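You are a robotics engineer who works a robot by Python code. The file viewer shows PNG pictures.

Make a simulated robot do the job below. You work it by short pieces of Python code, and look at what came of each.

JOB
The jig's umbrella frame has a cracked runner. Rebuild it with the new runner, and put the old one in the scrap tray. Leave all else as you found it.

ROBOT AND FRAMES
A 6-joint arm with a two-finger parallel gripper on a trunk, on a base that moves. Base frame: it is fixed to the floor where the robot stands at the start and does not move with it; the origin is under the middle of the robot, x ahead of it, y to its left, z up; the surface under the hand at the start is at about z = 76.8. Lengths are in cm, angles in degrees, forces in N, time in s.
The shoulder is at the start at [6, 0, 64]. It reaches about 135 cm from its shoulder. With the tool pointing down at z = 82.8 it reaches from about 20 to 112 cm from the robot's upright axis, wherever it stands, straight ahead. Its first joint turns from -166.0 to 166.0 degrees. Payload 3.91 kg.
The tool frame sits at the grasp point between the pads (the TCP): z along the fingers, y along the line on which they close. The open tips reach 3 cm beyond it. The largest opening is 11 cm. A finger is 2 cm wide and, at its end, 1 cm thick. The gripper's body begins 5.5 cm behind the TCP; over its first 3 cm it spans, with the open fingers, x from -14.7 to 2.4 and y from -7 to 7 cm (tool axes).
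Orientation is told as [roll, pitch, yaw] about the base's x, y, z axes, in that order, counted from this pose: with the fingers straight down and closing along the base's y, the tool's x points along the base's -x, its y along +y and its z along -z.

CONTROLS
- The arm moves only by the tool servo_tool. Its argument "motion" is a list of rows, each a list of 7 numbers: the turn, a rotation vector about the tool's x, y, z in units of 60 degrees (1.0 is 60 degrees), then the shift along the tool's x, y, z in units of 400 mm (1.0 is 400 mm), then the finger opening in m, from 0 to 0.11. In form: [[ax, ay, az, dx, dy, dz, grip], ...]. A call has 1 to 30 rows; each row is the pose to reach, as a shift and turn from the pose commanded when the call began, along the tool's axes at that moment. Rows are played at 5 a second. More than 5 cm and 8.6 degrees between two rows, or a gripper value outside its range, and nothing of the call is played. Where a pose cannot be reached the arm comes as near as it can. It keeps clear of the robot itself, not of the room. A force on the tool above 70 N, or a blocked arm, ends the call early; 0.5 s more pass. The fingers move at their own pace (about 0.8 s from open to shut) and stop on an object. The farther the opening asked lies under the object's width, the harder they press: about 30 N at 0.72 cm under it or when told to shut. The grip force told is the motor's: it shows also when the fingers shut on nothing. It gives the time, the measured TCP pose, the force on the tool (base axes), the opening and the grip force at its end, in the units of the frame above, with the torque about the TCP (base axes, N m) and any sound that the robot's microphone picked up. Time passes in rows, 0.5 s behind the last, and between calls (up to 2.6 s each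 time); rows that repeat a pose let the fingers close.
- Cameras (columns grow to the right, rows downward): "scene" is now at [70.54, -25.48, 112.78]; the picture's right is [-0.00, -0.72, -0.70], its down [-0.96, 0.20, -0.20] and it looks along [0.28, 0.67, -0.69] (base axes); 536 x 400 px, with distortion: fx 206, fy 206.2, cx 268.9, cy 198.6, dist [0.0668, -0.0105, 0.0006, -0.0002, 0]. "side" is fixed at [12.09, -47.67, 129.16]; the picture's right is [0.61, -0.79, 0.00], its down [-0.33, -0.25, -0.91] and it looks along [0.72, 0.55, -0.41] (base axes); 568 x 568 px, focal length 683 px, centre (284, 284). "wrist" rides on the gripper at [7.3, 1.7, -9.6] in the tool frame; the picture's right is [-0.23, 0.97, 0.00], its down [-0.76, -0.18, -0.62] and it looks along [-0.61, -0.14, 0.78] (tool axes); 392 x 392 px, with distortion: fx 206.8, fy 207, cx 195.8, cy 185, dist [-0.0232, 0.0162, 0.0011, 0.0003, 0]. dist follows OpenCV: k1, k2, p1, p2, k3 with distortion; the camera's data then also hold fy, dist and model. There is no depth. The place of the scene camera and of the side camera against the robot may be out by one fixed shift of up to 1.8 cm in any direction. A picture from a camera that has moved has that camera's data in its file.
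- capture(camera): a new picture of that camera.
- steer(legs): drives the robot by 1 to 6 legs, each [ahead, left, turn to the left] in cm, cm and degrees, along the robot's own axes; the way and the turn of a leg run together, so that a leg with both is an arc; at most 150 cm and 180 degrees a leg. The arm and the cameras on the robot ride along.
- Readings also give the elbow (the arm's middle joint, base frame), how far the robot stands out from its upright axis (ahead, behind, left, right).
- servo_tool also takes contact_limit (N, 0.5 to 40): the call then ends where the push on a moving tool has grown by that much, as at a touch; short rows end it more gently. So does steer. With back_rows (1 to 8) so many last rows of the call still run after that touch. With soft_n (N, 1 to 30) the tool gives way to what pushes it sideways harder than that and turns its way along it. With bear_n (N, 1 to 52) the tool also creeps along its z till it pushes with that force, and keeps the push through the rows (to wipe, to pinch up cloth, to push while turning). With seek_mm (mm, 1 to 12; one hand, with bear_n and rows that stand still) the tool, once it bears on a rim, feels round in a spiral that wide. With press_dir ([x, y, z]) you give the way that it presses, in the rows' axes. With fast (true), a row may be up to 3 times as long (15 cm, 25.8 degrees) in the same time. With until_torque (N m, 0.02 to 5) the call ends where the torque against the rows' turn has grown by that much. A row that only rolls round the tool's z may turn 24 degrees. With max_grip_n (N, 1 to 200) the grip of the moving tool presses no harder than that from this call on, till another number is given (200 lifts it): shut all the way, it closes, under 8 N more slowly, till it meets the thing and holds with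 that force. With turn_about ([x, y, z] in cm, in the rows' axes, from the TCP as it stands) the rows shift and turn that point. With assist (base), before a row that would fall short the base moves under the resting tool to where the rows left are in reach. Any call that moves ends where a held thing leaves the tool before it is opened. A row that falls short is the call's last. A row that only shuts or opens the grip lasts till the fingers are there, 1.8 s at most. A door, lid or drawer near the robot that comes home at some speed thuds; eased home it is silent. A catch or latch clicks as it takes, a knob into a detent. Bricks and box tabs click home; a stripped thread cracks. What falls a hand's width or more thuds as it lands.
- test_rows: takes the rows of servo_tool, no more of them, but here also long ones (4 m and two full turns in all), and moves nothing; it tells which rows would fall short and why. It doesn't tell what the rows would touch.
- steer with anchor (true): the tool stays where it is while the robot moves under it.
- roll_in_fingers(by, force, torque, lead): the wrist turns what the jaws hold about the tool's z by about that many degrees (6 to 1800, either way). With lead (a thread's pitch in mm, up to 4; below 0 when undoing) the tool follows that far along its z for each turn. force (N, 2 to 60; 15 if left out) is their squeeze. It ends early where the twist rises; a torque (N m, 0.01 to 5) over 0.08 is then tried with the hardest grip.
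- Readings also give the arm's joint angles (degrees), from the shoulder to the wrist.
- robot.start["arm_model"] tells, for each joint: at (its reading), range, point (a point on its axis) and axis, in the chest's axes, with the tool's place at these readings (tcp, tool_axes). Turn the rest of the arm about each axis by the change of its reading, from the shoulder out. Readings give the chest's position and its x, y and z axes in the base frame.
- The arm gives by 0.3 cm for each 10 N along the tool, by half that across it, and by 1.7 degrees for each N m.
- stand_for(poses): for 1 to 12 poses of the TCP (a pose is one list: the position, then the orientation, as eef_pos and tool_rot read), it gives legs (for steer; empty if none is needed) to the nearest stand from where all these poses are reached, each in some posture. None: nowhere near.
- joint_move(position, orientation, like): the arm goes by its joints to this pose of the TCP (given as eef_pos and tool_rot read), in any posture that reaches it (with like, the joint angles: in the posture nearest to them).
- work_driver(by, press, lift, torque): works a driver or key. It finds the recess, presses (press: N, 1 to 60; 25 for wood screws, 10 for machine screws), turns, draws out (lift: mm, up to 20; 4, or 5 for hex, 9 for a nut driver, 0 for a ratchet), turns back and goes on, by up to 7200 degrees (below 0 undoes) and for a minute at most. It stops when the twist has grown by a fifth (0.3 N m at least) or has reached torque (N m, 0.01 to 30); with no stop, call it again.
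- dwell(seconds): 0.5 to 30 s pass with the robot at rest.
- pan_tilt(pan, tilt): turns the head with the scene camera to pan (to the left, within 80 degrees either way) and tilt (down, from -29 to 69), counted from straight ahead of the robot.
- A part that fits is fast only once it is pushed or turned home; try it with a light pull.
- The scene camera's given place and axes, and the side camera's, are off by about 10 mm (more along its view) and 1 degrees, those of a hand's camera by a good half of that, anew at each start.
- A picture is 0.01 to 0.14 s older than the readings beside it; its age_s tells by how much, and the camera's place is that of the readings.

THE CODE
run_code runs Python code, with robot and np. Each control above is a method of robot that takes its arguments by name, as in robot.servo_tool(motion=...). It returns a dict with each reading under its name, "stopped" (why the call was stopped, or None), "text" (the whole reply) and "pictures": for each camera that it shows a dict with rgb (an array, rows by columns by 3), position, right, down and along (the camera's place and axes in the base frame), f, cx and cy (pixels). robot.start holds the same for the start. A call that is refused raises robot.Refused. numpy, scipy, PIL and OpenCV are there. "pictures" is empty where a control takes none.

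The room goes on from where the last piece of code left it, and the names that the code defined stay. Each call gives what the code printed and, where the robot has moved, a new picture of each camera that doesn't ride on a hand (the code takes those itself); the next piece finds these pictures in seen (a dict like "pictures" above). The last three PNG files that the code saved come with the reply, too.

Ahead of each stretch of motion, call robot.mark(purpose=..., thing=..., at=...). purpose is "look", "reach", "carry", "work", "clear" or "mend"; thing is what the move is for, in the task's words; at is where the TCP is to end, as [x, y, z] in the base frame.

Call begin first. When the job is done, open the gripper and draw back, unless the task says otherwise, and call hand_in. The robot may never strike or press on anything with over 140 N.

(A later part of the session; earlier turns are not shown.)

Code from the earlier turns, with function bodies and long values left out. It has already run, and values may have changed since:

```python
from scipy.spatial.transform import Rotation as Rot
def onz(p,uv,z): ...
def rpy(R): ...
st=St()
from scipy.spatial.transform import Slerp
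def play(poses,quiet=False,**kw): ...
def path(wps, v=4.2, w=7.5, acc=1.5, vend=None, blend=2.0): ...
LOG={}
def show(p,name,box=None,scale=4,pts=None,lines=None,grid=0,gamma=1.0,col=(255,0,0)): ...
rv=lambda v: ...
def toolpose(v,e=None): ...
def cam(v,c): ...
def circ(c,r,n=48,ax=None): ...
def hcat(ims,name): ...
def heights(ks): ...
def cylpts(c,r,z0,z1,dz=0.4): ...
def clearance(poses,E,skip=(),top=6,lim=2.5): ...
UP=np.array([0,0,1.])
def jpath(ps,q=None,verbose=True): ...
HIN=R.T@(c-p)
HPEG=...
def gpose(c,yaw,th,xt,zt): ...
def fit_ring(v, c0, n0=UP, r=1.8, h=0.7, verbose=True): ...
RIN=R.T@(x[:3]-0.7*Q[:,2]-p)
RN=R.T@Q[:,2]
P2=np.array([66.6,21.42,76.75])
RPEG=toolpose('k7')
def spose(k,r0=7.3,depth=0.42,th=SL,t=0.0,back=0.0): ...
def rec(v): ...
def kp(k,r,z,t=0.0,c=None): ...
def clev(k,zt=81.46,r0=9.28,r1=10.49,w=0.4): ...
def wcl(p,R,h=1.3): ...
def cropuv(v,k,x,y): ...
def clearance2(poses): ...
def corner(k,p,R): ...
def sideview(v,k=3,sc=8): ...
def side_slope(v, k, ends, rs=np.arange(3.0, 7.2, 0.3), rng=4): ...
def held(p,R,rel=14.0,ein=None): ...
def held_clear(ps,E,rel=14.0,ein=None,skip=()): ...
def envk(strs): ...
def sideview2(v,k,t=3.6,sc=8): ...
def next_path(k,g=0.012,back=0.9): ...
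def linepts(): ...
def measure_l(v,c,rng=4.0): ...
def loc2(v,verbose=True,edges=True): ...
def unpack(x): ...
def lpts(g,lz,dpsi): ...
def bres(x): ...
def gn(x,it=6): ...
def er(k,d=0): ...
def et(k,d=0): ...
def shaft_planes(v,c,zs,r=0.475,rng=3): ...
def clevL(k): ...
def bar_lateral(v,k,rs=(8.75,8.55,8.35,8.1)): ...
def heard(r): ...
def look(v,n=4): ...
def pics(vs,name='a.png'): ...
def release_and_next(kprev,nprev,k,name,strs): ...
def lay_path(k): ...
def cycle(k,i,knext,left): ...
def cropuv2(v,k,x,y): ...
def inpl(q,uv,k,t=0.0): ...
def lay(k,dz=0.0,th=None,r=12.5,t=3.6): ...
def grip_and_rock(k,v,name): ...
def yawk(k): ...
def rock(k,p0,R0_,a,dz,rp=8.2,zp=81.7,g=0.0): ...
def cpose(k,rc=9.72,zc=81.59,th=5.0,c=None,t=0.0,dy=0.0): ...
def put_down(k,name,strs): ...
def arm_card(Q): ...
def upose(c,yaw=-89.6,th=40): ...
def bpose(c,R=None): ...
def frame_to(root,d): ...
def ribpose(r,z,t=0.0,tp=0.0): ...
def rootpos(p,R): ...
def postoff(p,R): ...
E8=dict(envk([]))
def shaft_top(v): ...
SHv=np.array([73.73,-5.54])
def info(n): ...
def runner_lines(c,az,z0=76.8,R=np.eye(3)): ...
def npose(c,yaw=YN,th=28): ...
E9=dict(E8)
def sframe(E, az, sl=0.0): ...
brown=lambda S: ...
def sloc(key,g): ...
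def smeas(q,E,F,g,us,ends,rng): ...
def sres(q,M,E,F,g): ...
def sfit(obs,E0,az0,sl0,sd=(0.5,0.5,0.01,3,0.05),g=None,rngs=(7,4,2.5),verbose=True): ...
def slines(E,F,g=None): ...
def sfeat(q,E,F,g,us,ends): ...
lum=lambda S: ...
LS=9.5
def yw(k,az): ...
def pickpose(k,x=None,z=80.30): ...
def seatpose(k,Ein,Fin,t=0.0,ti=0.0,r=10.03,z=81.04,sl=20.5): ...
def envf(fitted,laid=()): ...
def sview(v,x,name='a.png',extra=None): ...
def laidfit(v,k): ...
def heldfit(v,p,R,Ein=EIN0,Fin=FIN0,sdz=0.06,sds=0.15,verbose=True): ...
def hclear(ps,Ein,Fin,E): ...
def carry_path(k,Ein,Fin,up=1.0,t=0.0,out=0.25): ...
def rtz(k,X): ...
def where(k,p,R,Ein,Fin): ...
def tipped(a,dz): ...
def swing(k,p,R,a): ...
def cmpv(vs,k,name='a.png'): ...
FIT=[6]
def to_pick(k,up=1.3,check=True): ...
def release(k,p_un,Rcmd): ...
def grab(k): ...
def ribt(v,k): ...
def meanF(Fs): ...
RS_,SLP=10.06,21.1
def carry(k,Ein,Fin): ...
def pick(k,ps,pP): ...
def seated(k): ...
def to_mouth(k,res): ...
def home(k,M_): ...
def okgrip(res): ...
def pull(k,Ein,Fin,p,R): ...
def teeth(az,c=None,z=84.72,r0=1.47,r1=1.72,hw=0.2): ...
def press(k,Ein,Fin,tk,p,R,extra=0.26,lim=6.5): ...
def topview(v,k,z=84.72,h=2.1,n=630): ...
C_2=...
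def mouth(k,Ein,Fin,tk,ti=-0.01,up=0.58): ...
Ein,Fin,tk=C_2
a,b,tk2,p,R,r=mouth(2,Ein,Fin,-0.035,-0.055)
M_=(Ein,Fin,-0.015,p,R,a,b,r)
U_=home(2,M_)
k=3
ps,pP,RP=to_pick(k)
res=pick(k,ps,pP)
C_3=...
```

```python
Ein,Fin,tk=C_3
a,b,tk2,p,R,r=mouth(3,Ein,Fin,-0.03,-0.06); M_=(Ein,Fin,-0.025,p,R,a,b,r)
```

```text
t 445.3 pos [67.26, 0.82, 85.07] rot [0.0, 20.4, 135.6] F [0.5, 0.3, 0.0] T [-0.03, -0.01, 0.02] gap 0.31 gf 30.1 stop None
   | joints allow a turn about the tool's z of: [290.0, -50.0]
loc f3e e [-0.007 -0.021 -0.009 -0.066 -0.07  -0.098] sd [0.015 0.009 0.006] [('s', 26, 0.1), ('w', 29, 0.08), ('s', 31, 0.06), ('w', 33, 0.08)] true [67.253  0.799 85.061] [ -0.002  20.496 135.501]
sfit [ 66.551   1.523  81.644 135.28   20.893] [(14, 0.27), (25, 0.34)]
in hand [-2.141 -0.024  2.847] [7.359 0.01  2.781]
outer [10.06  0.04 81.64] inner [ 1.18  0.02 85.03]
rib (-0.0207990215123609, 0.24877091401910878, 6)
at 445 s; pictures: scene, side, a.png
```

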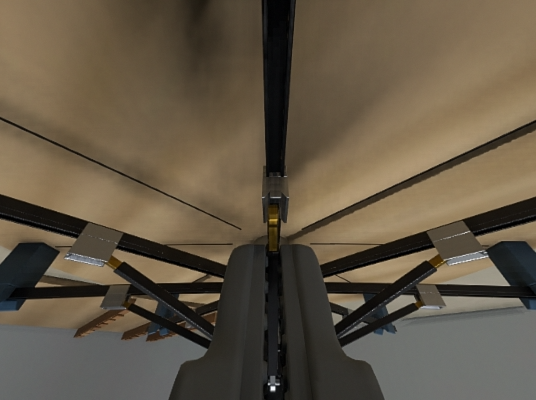

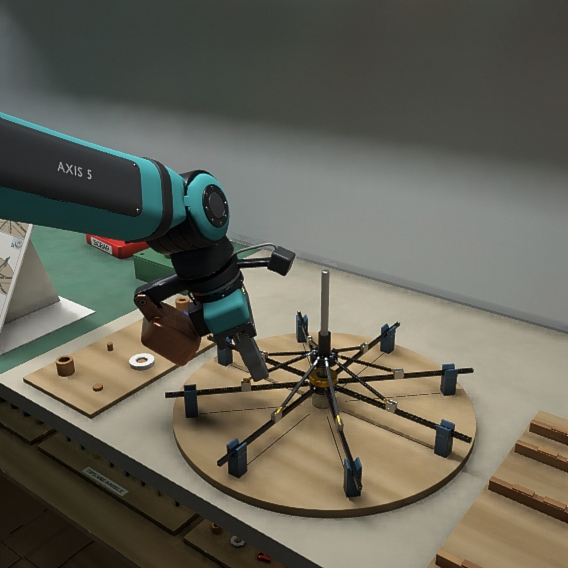

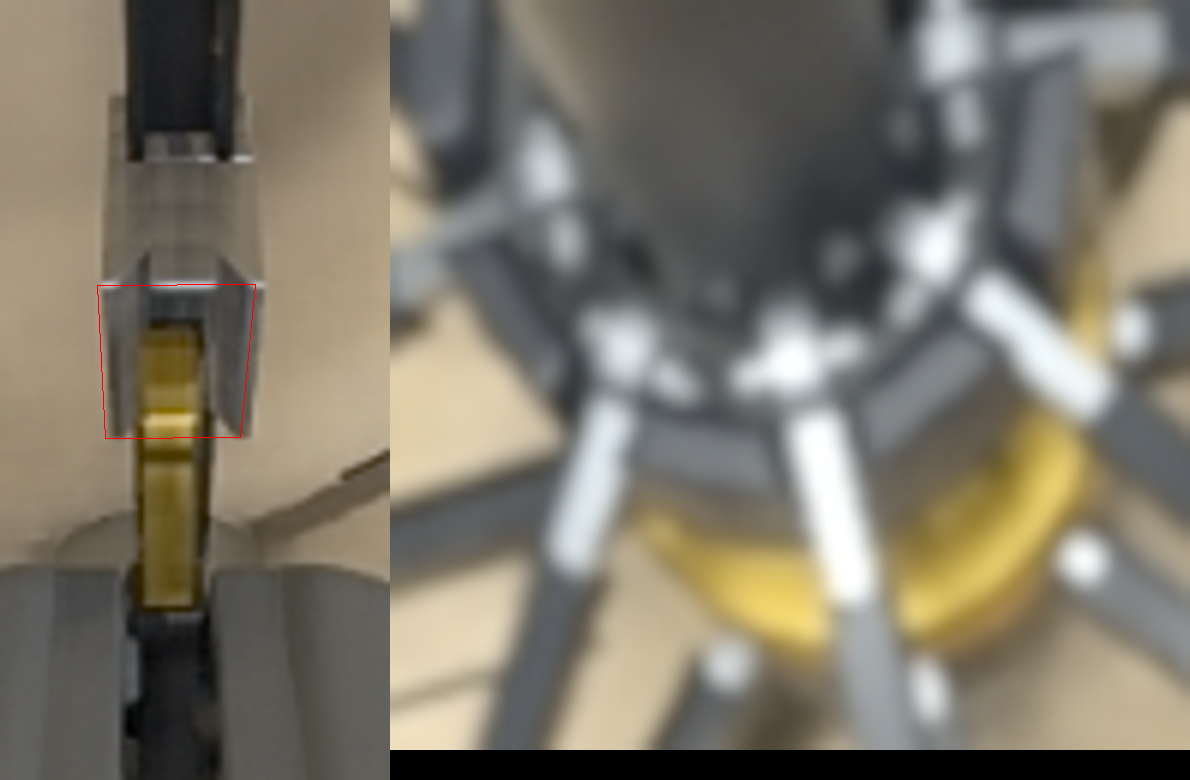

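```python
U_=home(3,M_)
```

```text
t 447.7 pos [67.33, 0.87, 84.4] rot [0.2, 21.0, 135.5] F [-2.4, -1.4, 2.0] T [-0.1, 0.02, -0.03] gap 0.31 gf 30.1 stop stopped in row 8: the force on the tool changed by as much as was asked; the commanded pose now lies on the row's line, as far along as the tool got
   | joints allow a turn about the tool's z of: [290.0, -50.0]
   | heard: snap
   | stopped in row 8: the force on the tool changed by as much as was asked; the commanded pose now lies on the row's line, as far along as the tool got
loc f3f e [ 0.025  0.015 -0.008 -0.009  0.028  0.011] sd [0.017 0.01  0.006] [('s', 19, 0.17), ('w', 23, 0.07), ('s', 34, 0.07), ('w', 34, 0.08)] true [67.355  0.885 84.392] [  0.228  20.986 135.521]
sfit [ 66.661   1.56   80.975 135.434  21.367] [(12, 0.49), (23, 0.24)]
in hand [-2.127 -0.007  2.844] [7.372 0.007 2.781]
outer [10.01 -0.08 80.97] inner [ 1.17 -0.11 84.43]
cmd-true [-0.025 -0.015  0.008] ['heard: snap']
t 448.8 pos [67.32, 0.87, 84.62] rot [0.1, 19.4, 135.8] F [-1.4, -3.2, -0.8] T [-0.1, 0.05, 0.01] gap 0.31 gf 30.0 stop None
   | joints allow a turn about the tool's z of: [290.0, -50.0]
[]
loc f3i e [ 0.085 -0.007 -0.032 -0.103 -0.082 -0.045] sd [0.015 0.01  0.006] [('s', 26, 0.21), ('w', 25, 0.09), ('s', 32, 0.07), ('w', 33, 0.06)] true [67.405  0.863 84.588] [  0.118  19.53  135.761]
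outer [10.05 -0.1  81.19] inner [ 1.12 -0.17 84.43]
at 449 s; pictures: scene, side, a.png
```

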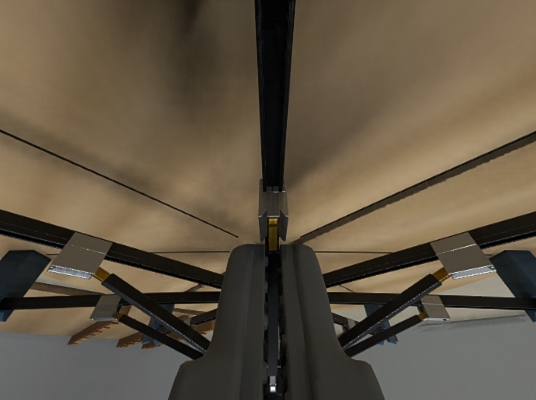

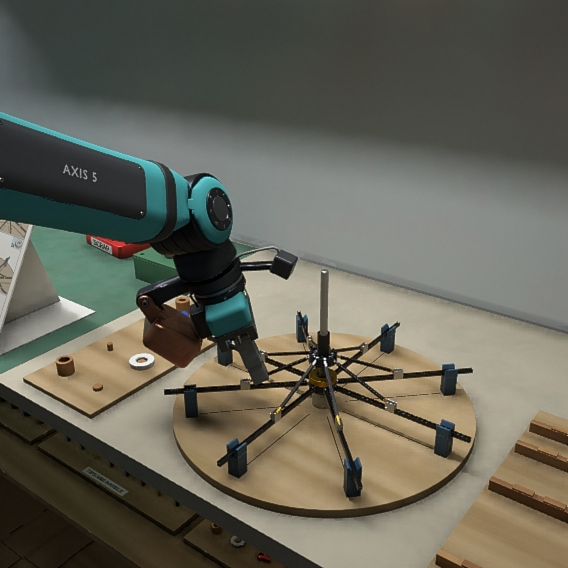

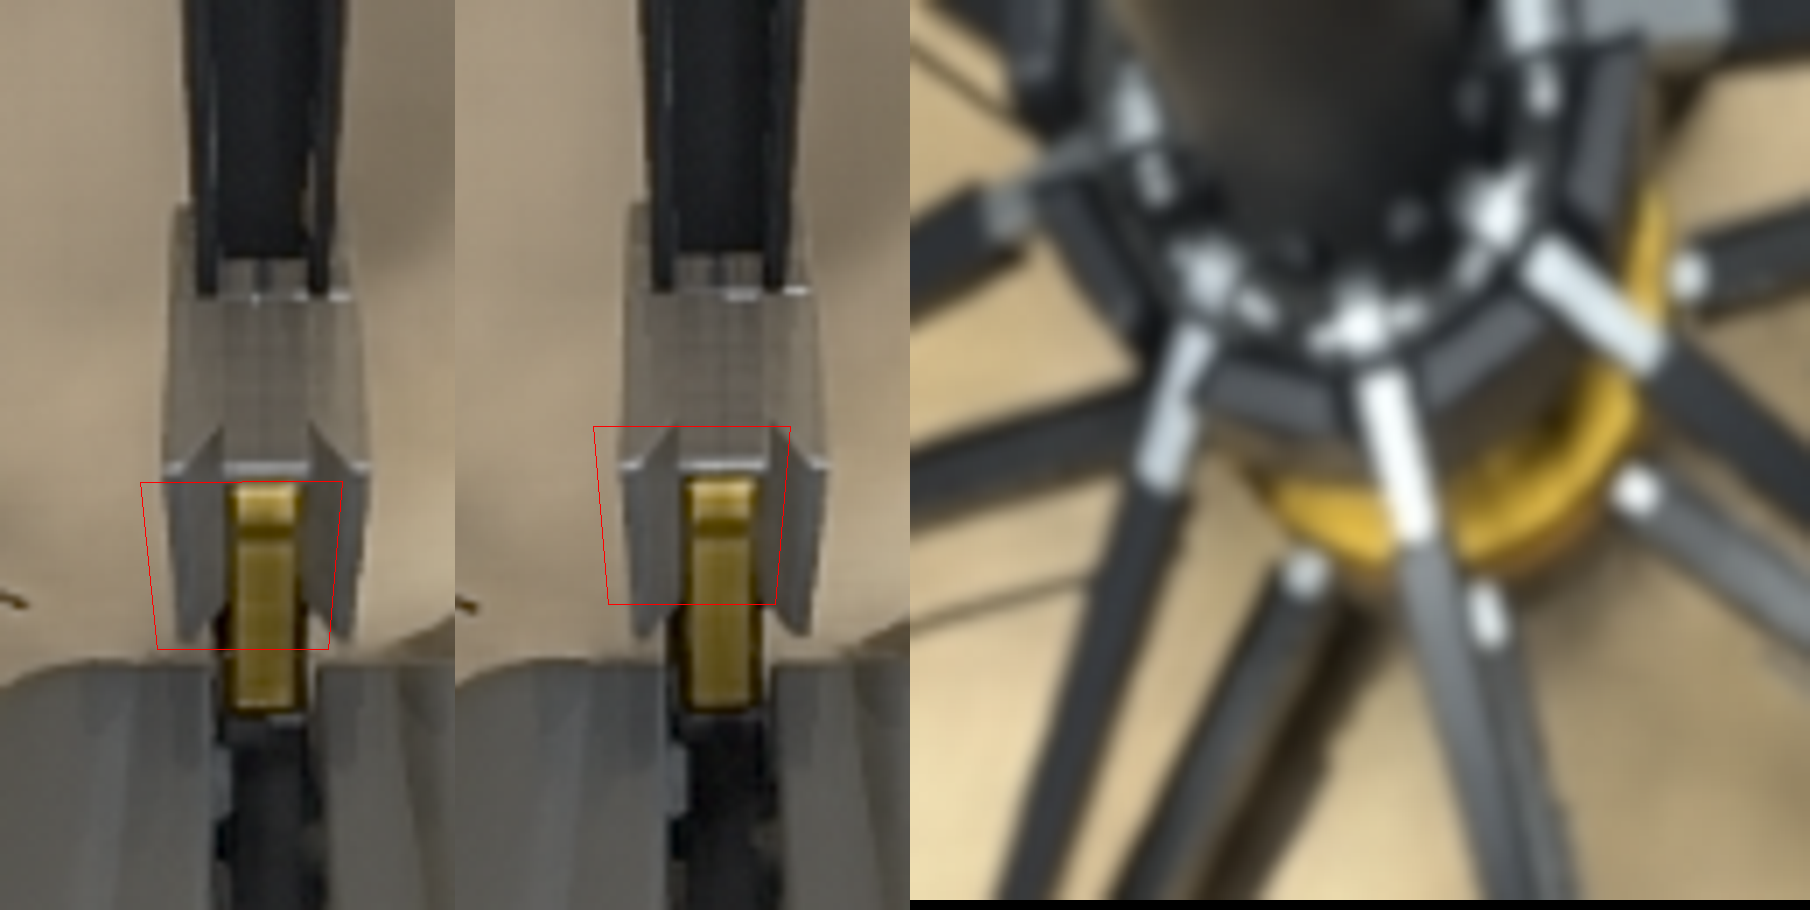

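```python
print(st.last['clock'],st.last['finger_gap'],FIT,st.p,rpy(st.R))
print(U_[0],rpy(U_[1]))
print('RPEG',RPEG[0],rpy(RPEG[1]),'RIN',RIN,'RN',RN,'P2',P2)
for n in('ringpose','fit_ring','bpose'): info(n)
print([v for v in LOG if v[0] in 'kh'])
for v in('k7','b4','b6','b7','b8','b9','b10'):
    p_,R_=toolpose(v); print(v,p_,rpy(R_),LOG[v]['gap'],LOG[v]['q'])
print('HPEG',HPEG[0],rpy(HPEG[1]),HIN)
```

```text
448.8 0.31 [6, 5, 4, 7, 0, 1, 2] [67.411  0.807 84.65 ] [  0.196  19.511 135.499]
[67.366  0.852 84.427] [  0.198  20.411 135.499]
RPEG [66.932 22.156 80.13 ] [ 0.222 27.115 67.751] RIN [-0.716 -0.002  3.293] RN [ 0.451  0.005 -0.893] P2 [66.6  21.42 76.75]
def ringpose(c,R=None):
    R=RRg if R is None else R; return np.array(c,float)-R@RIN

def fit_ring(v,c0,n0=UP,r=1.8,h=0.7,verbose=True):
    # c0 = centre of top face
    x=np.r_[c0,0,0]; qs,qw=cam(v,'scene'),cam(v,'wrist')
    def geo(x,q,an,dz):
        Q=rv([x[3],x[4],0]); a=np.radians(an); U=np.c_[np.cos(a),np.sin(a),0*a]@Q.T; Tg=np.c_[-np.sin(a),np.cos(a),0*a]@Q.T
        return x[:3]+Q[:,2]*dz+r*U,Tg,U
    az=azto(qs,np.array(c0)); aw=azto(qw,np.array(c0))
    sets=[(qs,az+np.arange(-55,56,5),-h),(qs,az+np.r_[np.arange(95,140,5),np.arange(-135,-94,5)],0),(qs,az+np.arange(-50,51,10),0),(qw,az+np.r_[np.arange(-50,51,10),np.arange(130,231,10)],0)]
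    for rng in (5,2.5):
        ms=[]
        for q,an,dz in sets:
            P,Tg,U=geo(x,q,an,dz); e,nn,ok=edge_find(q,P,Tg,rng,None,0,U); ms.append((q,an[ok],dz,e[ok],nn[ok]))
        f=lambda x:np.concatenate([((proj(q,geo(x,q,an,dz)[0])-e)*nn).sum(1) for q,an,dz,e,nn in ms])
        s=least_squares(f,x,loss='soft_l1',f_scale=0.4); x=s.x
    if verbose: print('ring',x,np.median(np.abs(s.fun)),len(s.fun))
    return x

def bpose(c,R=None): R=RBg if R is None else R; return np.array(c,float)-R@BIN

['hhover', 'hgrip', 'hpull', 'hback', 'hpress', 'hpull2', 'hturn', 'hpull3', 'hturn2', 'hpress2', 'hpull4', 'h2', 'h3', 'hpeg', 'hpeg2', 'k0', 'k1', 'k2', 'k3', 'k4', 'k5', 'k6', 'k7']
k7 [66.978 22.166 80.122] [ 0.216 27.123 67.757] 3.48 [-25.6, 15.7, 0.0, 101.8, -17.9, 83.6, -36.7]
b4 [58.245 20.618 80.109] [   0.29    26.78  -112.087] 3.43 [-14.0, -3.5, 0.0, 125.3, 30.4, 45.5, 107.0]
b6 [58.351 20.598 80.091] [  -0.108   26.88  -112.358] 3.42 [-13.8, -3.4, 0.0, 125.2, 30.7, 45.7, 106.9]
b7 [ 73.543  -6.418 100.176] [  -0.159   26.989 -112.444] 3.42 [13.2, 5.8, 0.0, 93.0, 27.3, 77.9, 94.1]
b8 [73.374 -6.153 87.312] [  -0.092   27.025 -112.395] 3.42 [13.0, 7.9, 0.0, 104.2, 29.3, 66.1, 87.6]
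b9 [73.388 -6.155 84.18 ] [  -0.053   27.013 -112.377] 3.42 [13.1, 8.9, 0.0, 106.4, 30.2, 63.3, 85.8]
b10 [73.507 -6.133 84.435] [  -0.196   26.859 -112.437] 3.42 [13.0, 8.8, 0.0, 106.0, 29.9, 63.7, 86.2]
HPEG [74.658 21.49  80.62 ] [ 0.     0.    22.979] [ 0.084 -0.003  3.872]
at 449 s; pictures: none, as the robot has not moved
```

```python
release(3,U_[0]+UP*0.02-et(3)*-0.03,U_[1]); seated(3)
YW=67.75
WR=(toolpose('k7')[0]+toolpose('k7')[1]@RIN); print(WR)
def wpose(c,yaw=YW): return gpose(c,yaw,27,-0.55,3.0)
pW_,RW_=wpose(np.r_[WR[:2],76.8+0.35]); print(pW_)
EW=envf(FIT); EW['cup']=E9['cup']; EW['cup5']=E9['cup5']; EW['pboard']=E8['pboard']; EW['green']=E8['green']; EW['bench']=E8['bench']
p0=st.p.copy(); Ra=st.R.copy(); Rs=Slerp([0,1],Rot.from_matrix([Ra,RW_]))
wps=[(p0-Ra[:,2]*1.5,Ra,0.016),(p0*0.7+pW_*0.3+UP*4.6,Rs(0.3).as_matrix(),0.03),(pW_+np.array([0,-2.5,7.0]),Rs(0.92).as_matrix(),0.046),(pW_+UP*3.8,RW_,0.046),(pW_+UP*1.6,RW_,0.046)]
ps=path(wps,v=3.8,acc=1.0,vend=0.4,blend=2.5); print(len(ps))
clearance(path(wps,v=0.4,blend=2.5)[2:]+[(pW_,RW_,0.046)],EW,top=8); Q=jpath(ps); print(arm_card(Q))
hcat([topview('f3j',3)],'c.png'); heights(['hhover','f3j'])
```

```text
[]
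loc f3j e [ 0.014 -0.015  0.01   0.076  0.114  0.018] sd [0.017 0.011 0.007] [('s', 17, 0.13), ('w', 24, 0.11), ('s', 28, 0.05), ('w', 32, 0.07)] true [67.294  0.895 84.48 ] [ -0.073  20.266 135.727]
seated 3 [10.07 -0.07 81.  ] [ 1.18 -0.12 84.35]
[66.641 21.371 76.864]
[66.971 22.178 80.073]
17
clear: [((0.24, 63), ('j5', 'card')), ((0.28, 65), ('f-', 'pboard')), ((0.3, 65), ('f+', 'pboard')), ((0.82, 65), ('f-', 'bench')), ((0.83, 65), ('f+', 'bench')), ((1.06, 0), ('f+', 's3')), ((1.07, 0), ('f+', 'clevis')), ((1.15, 0), ('f-', 'clevis'))]
q end [-25.  15. 101. -18.  85. -37.] margin [139.  84.  32. 139.  28.  52.] maxstep [3. 2. 2. 2. 4. 9.] min|q5| 53.0
5.2
hhover   handle  0.00  0.00 | sleeve  0.00  0.00 | wring  0.00  0.00 | brass  0.00  0.00 | ribroot  0.00  0.00
f3j      handle -0.93 -20.49 | sleeve -0.45 -0.13 | wring -0.38 -7.52 | brass -0.27 -0.21 | ribroot -0.38 -0.43
at 450 s; pictures: scene, side, b.png, c.png
```

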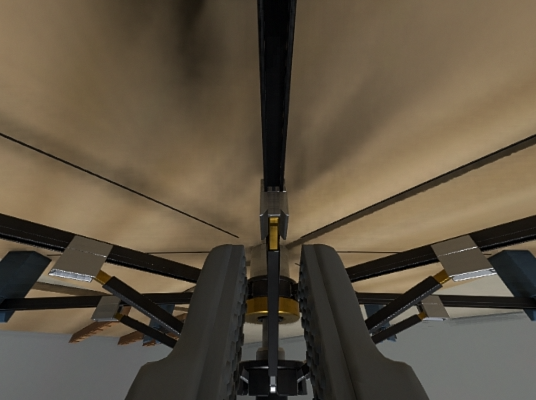

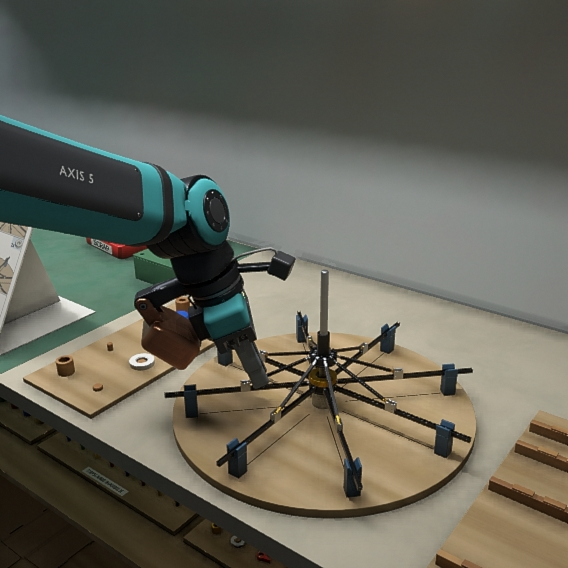

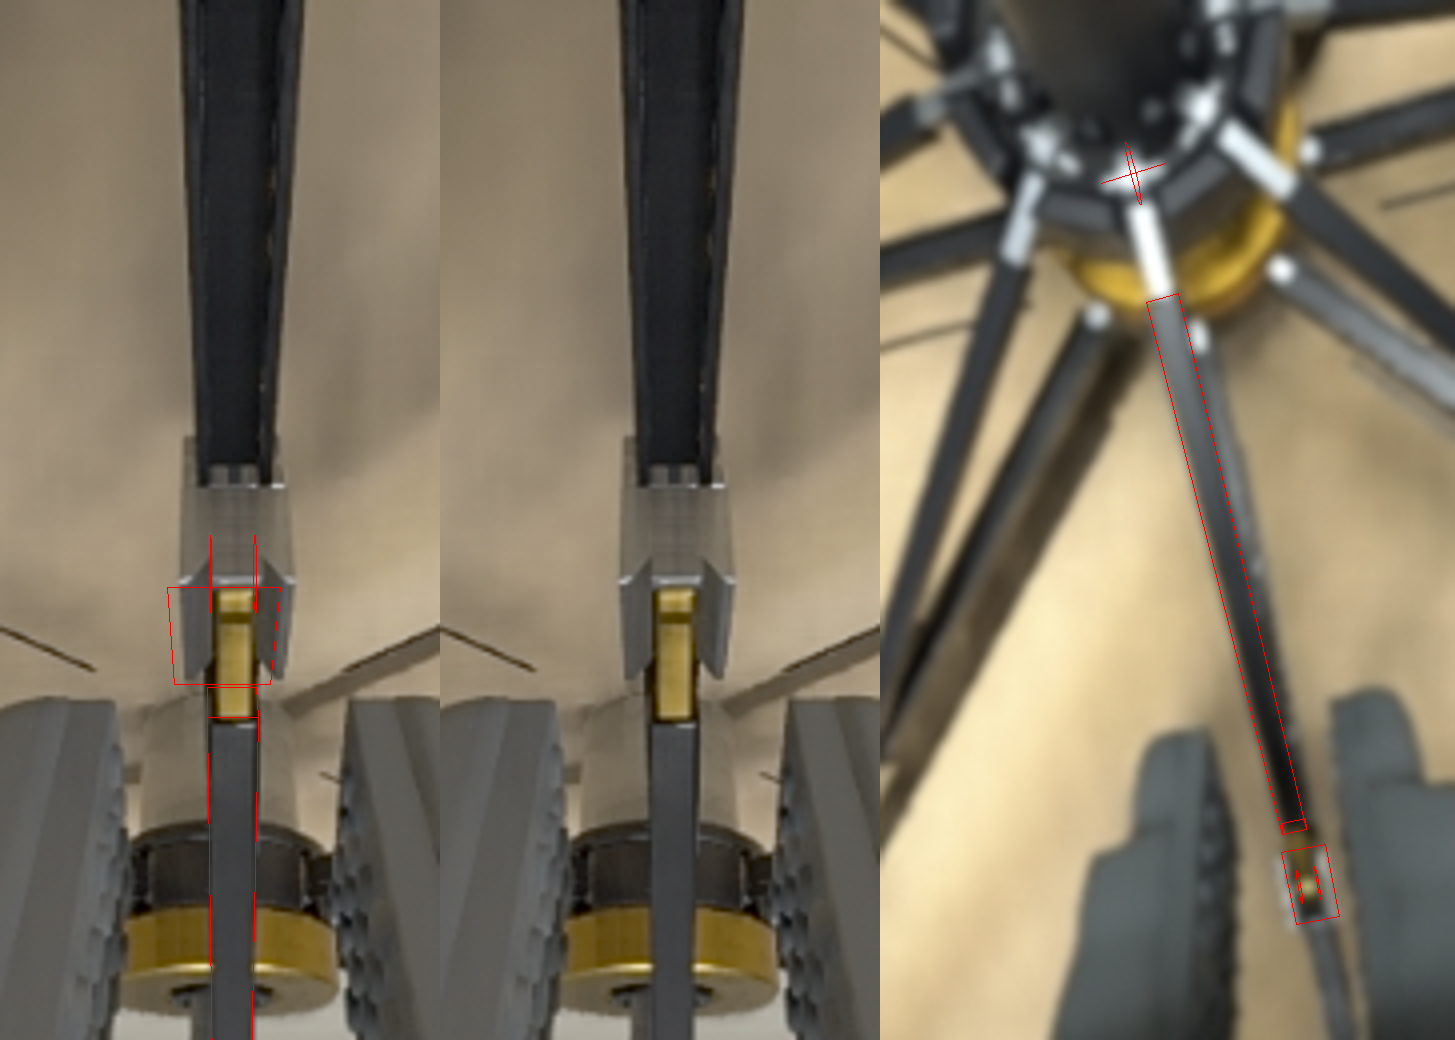

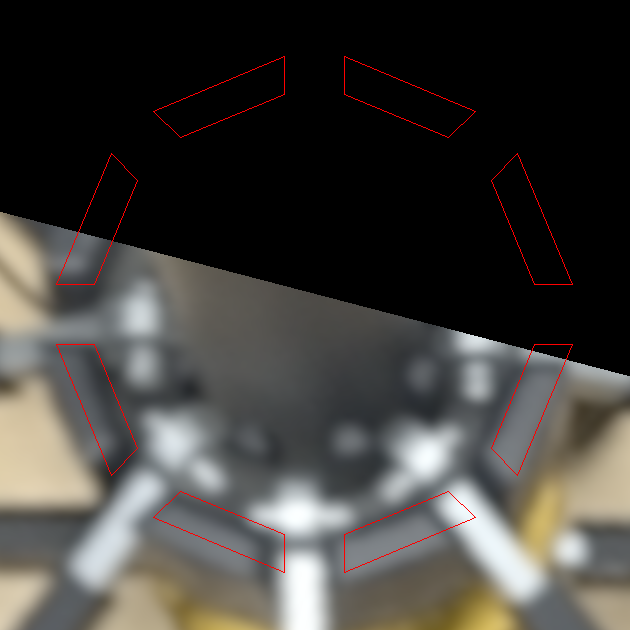

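```python
EW2={k:v for k,v in EW.items() if k in('card','hpeg','cup','cup5','green','posts','ribs')}
EW2['p7']=cylpts(np.array([onz(cam('n0','scene'),(190,192),77.4)[:2]])[0],0.45,76.8,78.2); print(EW2['p7'].mean(0))
for y in(30,40,45,50,55,60,67.75):
    a_,b_=wpose(np.r_[WR[:2],77.15],y); print(y,end=' '); clearance([(a_+UP*z,b_,0.046) for z in(0,2,4,6)],EW2,top=3,lim=6)
```

```text
[66.477 28.364 77.5  ]
30 clear: [((-0.45, 0), ('head', 'hpeg')), ((0.83, 0), ('lens', 'hpeg')), ((1.21, 0), ('head2', 'hpeg'))]
40 clear: [((0.59, 0), ('head', 'hpeg')), ((1.74, 0), ('F-', 'hpeg')), ((1.87, 0), ('head2', 'hpeg'))]
45 clear: [((1.21, 0), ('head', 'hpeg')), ((1.61, 0), ('F-', 'hpeg')), ((2.19, 0), ('body', 'hpeg'))]
50 clear: [((1.49, 0), ('F-', 'hpeg')), ((1.85, 0), ('head', 'hpeg')), ((2.2, 0), ('body', 'hpeg'))]
55 clear: [((1.49, 0), ('F-', 'hpeg')), ((2.19, 0), ('body', 'hpeg')), ((2.5, 0), ('head', 'hpeg'))]
60 clear: [((1.09, 3), ('j5', 'card')), ((1.61, 0), ('F-', 'hpeg')), ((2.18, 0), ('body', 'hpeg'))]
67.75 clear: [((0.25, 1), ('j5', 'card')), ((1.85, 0), ('F-', 'hpeg')), ((2.03, 0), ('lens', 'p7'))]
at 450 s; pictures: none, as the robot has not moved
```

```python
YW=52.0
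pW_,RW_=wpose(np.r_[WR[:2],76.8+0.37],YW)
p0=st.p.copy(); Ra=st.R.copy(); Rs=Slerp([0,1],Rot.from_matrix([Ra,RW_]))
wps=[(p0-Ra[:,2]*1.5,Ra,0.016),(p0*0.7+pW_*0.3+UP*4.6,Rs(0.3).as_matrix(),0.03),(pW_+np.array([0,-2.5,7.0]),Rs(0.94).as_matrix(),0.046),(pW_+UP*3.8,RW_,0.046),(pW_+UP*1.5,RW_,0.046)]
ps=path(wps,v=3.8,acc=1.0,vend=0.35,blend=2.5); print(len(ps))
clearance(path(wps,v=0.4,blend=2.5)[2:],EW,top=8); Q=jpath(ps); print(arm_card(Q))
robot.mark(purpose='reach',thing='white ring',at=[float(x) for x in pW_])
r=play(ps)
p,R=look('w0'); x=fit_ring('w0',np.r_[WR[:2],77.5]); print(p-st.p)
def ringview(v,x,name='a.png',extra=[]):
    L=[circ(x[:3],1.8),circ(x[:3]-UP*0.7,1.8),circ(x[:3],0.84)]+extra
    hcat([show(cam(v,'scene'),None,box=(170,110,380,330),scale=4.5,gamma=0.8,lines=L),show(cam(v,'wrist'),None,box=(150,105,260,215),scale=9,lines=L)],name)
ringview('w0',x)
```

```text
20
clear: [((1.06, 0), ('f+', 's3')), ((1.07, 0), ('f+', 'clevis')), ((1.15, 0), ('f-', 'clevis')), ((1.19, 0), ('f-', 's3')), ((1.69, 64), ('f+', 'pboard')), ((1.71, 64), ('f-', 'pboard')), ((1.8, 0), ('f+', 'ribs')), ((1.86, 0), ('f-', 'ribs'))]
q end [-24.  17.  99. -12.  89. -25.] margin [140.  84.  32. 140.  24.  52.] maxstep [2. 1. 2. 2. 4. 9.] min|q5| 53.0
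7.2
t 455.3 pos [67.36, 22.18, 81.78] rot [0.0, 26.8, 52.0] F [-0.4, 0.2, -0.5] T [-0.05, 0.01, -0.01] gap 4.63 gf 0.0 stop None
   | joints allow a turn about the tool's z of: [190.0, -140.0]
loc w0 e [-0.095 -0.007 -0.122 -0.092  0.098  0.089] sd [0.014 0.007 0.006] [('s', 37, 0.17), ('w', 59, 0.17)] true [67.265 22.173 81.658] [ 0.024 26.933 52.1  ]
ring [66.648 21.38  77.553 -0.009  0.275] 0.1400691471702481 62
[0.087 0.115 0.065]
at 455 s; pictures: scene, side, a.png
```

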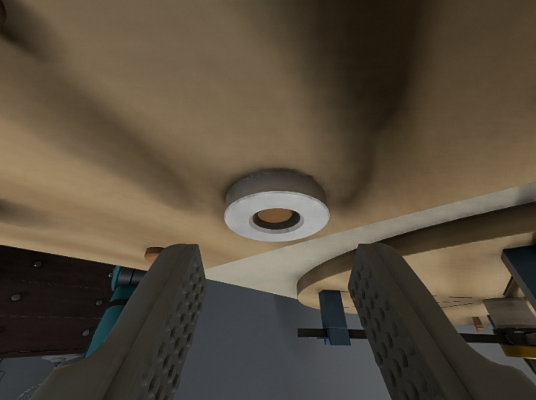

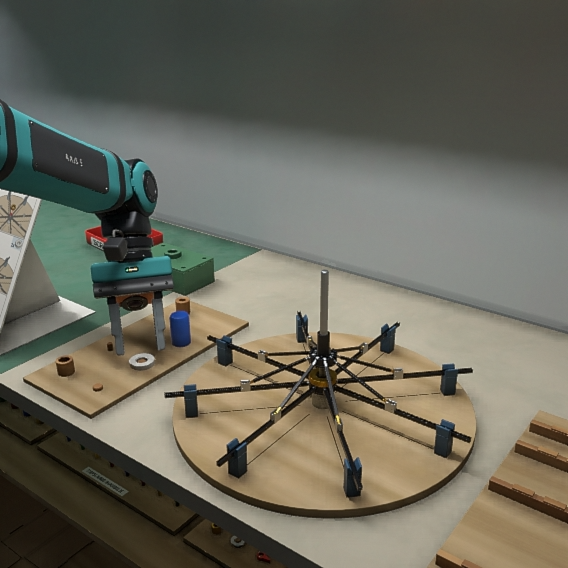

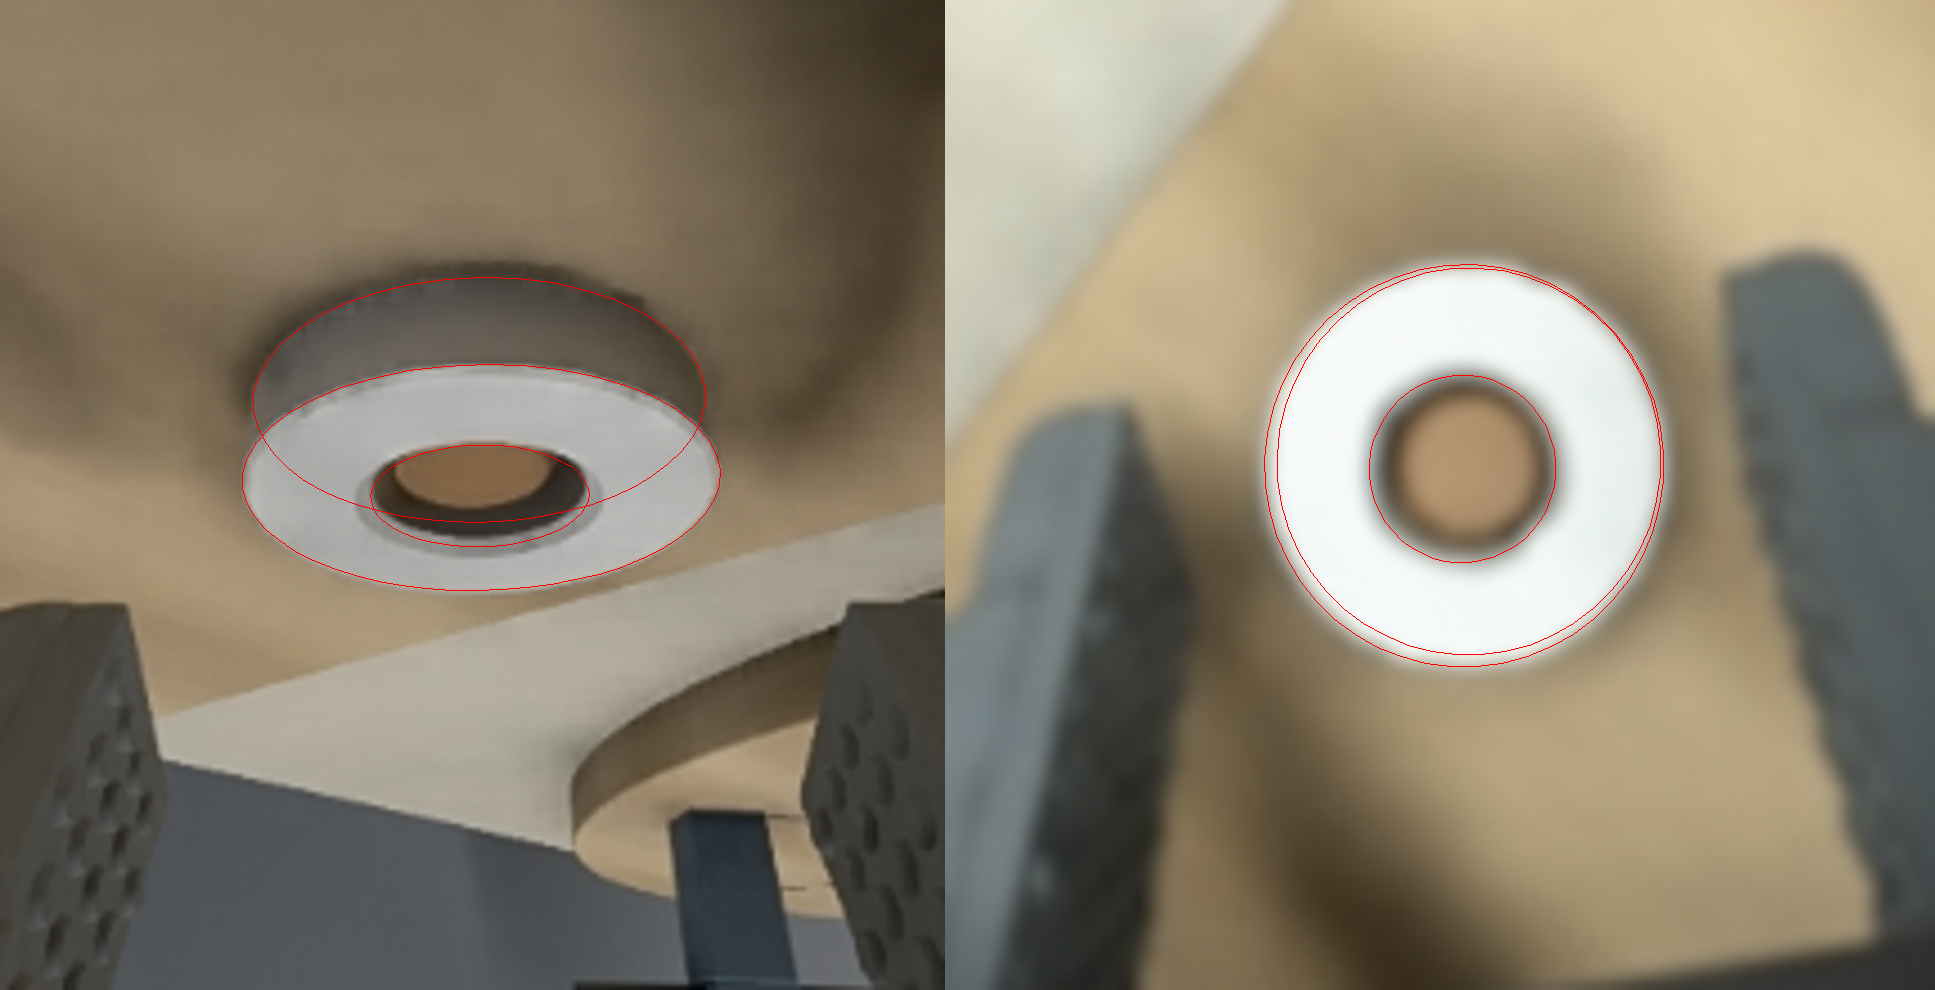

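```python
pW_,RW_=wpose(np.r_[x[:2],77.17],YW); off=p-st.p; tg=pW_-off*np.array([0.7,0.7,0.5])
r=play(path([(tg+UP*0.6,RW_,0.044),(tg,RW_,0.044)],v=0.55,acc=0.4,vend=0.12,blend=0.3),contact_limit=3)
p,R=look('w1'); print('to target',(p-pW_).round(2))
if abs(p[2]-pW_[2])<0.16 and np.abs(p-pW_)[:2].max()<0.25:
    r=play([(st.p,st.R,0.0)])
    p,R=look('w2'); x2=fit_ring('w2',x[:3]); ringview('w2',x2)
    WIN=R.T@(x2[:3]-UP*0.72-p); WN=R.T@(rv([x2[3],x2[4],0])@UP); print(WIN,WN,R.T@UP)
```

```text
t 457.0 pos [67.22, 21.88, 80.09] rot [0.1, 27.0, 52.1] F [0.0, 0.0, -0.2] T [0.01, 0.02, 0.06] gap 4.43 gf 0.0 stop None
   | joints allow a turn about the tool's z of: [190.0, -140.0]
loc w1 e [-0.077  0.017  0.013 -0.065 -0.062  0.054] sd [0.012 0.006 0.005] [('s', 30, 0.16), ('w', 50, 0.14), ('s', 1, 0.18)] true [67.143 21.897 80.103] [ 0.    27.013 52.109]
to target [-0.04 -0.17  0.01]
t 457.6 pos [67.23, 21.89, 80.04] rot [0.0, 27.2, 52.1] F [-1.0, 0.2, 1.1] T [0.02, 0.02, 0.0] gap 3.45 gf 29.6 stop None
   | mean force: [-0.76, 0.28, 0.44]
   | joints allow a turn about the tool's z of: [190.0, -140.0]
loc w2 e [-0.081  0.01   0.015  0.086 -0.019  0.009] sd [0.012 0.006 0.005] [('s', 30, 0.12), ('w', 50, 0.15)] true [67.149 21.9   80.055] [ 0.042 27.121 52.128]
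ring [66.72  21.325 77.567 -0.637  0.148] 0.11820892354292936 62
[-0.824 -0.017  3.182] [ 0.447  0.005 -0.895] [ 0.456  0.001 -0.89 ]
at 458 s; pictures: scene, side, a.png
```

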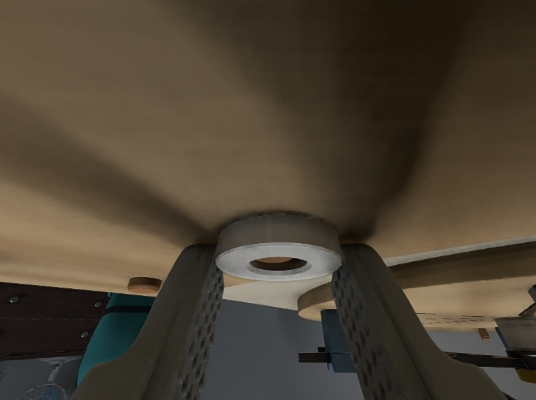

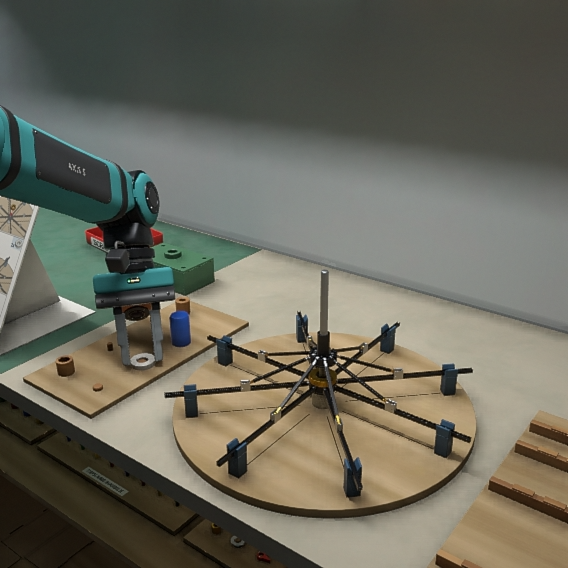

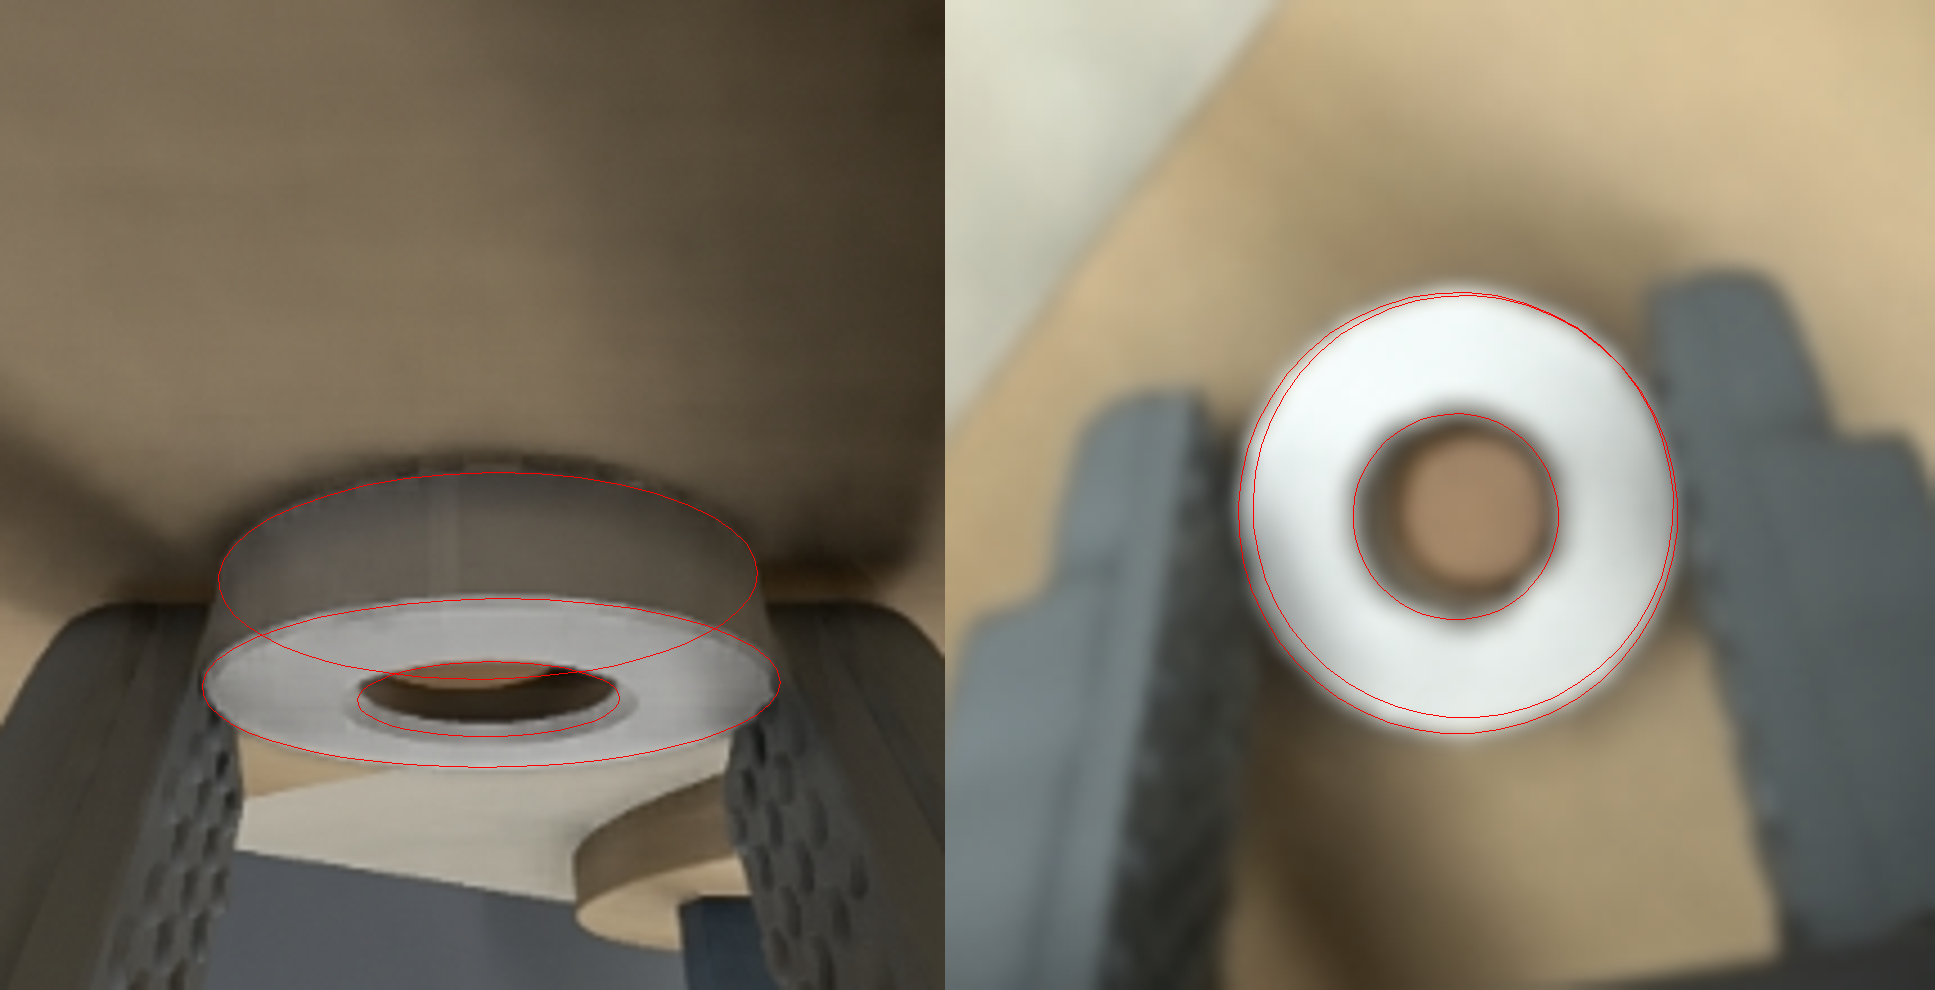

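```python
st.p,st.R=p.copy(),R.copy()
def level(R,N,yaw=None):
    n=R@N; ax_=np.cross(n,UP); return rv(np.degrees(ax_))@R
RL=level(R,(WN+R.T@UP)/np.linalg.norm(WN+R.T@UP)); print(rpy(RL))
def wp_(z,c=None): return np.r_[SHv if c is None else c,z]-RL@WIN
pT=wp_(96.8); p0=st.p.copy()
wps=[(p0+UP*2.5,st.R,0),(p0+np.array([1,-6,13]),RL,0),(pT+np.array([-1.5,6.5,2.6]),RL,0),(pT+UP*2.0,RL,0),(pT,RL,0)]
ps=path(wps,v=4.2,acc=1.0,vend=0.5,blend=3.2); print(len(ps))
pf=path(wps,v=0.6,blend=3.2); clearance([(a,b,0.035) for a,b,c in pf][3:],EW,top=5); Q=jpath(ps); print(arm_card(Q))
B=np.array([a+b@WIN for a,b,g in pf]); d=np.linalg.norm(B[:,:2]-SHv,axis=1); print(B[d<3,2].min())
clearance([(wp_(z),RL,0.035) for z in np.arange(84.7,97,0.5)],EW,top=6)
robot.mark(purpose='carry',thing='white ring',at=[float(x) for x in wp_(84.85)])
r=play(ps)
p,R=look('w3'); c=p+R@WIN; x3=fit_ring('w3',c+UP*0.72); print(c,shaft_top('w3')); ringview('w3',x3,extra=[circ(np.r_[SHv,96],0.33)])
```

```text
[ 0.196 26.824 52.198]
16
clear: [((1.54, 65), ('f-', 'shaft')), ((1.59, 65), ('f+', 'shaft')), ((2.43, 0), ('f-', 'pboard')), ((2.44, 0), ('f+', 'pboard'))]
q end [ -2.  14.  83. -21. 100. -51.] margin [140.  96.  47. 143.  11. 120.] maxstep [3. 1. 2. 1. 3. 3.] min|q5| 87.0
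7.5
96.8
clear: [((0.03, 0), ('f+', 'runner')), ((0.19, 0), ('f-', 'runner')), ((0.53, 0), ('body', 'shaft')), ((0.54, 0), ('f+', 's3')), ((0.66, 0), ('f-', 's7')), ((0.99, 0), ('F-', 'runner'))]
t 461.6 pos [74.08, -5.19, 99.9] rot [0.2, 26.6, 52.1] F [-0.6, 0.0, -0.1] T [0.02, 0.01, -0.03] gap 3.45 gf 30.0 stop None
   | joints allow a turn about the tool's z of: [220.0, -120.0]
loc w3 e [-0.011  0.09   0.08  -0.033 -0.021  0.03 ] sd [0.027 0.016 0.009] [('s', 109, 0.11), ('w', 104, 0.13), ('s', 3, 0.19)] true [74.069 -5.1   99.98 ] [ 0.159 26.614 52.112]
ring [73.654 -5.64  97.485 -0.231  0.024] 0.2145371914925095 73
[73.652 -5.648 96.766] (array([73.709, -5.454, 96.   ]), np.float64(0.340580296733982), 0.05, 26)
at 462 s; pictures: scene, side, a.png
```

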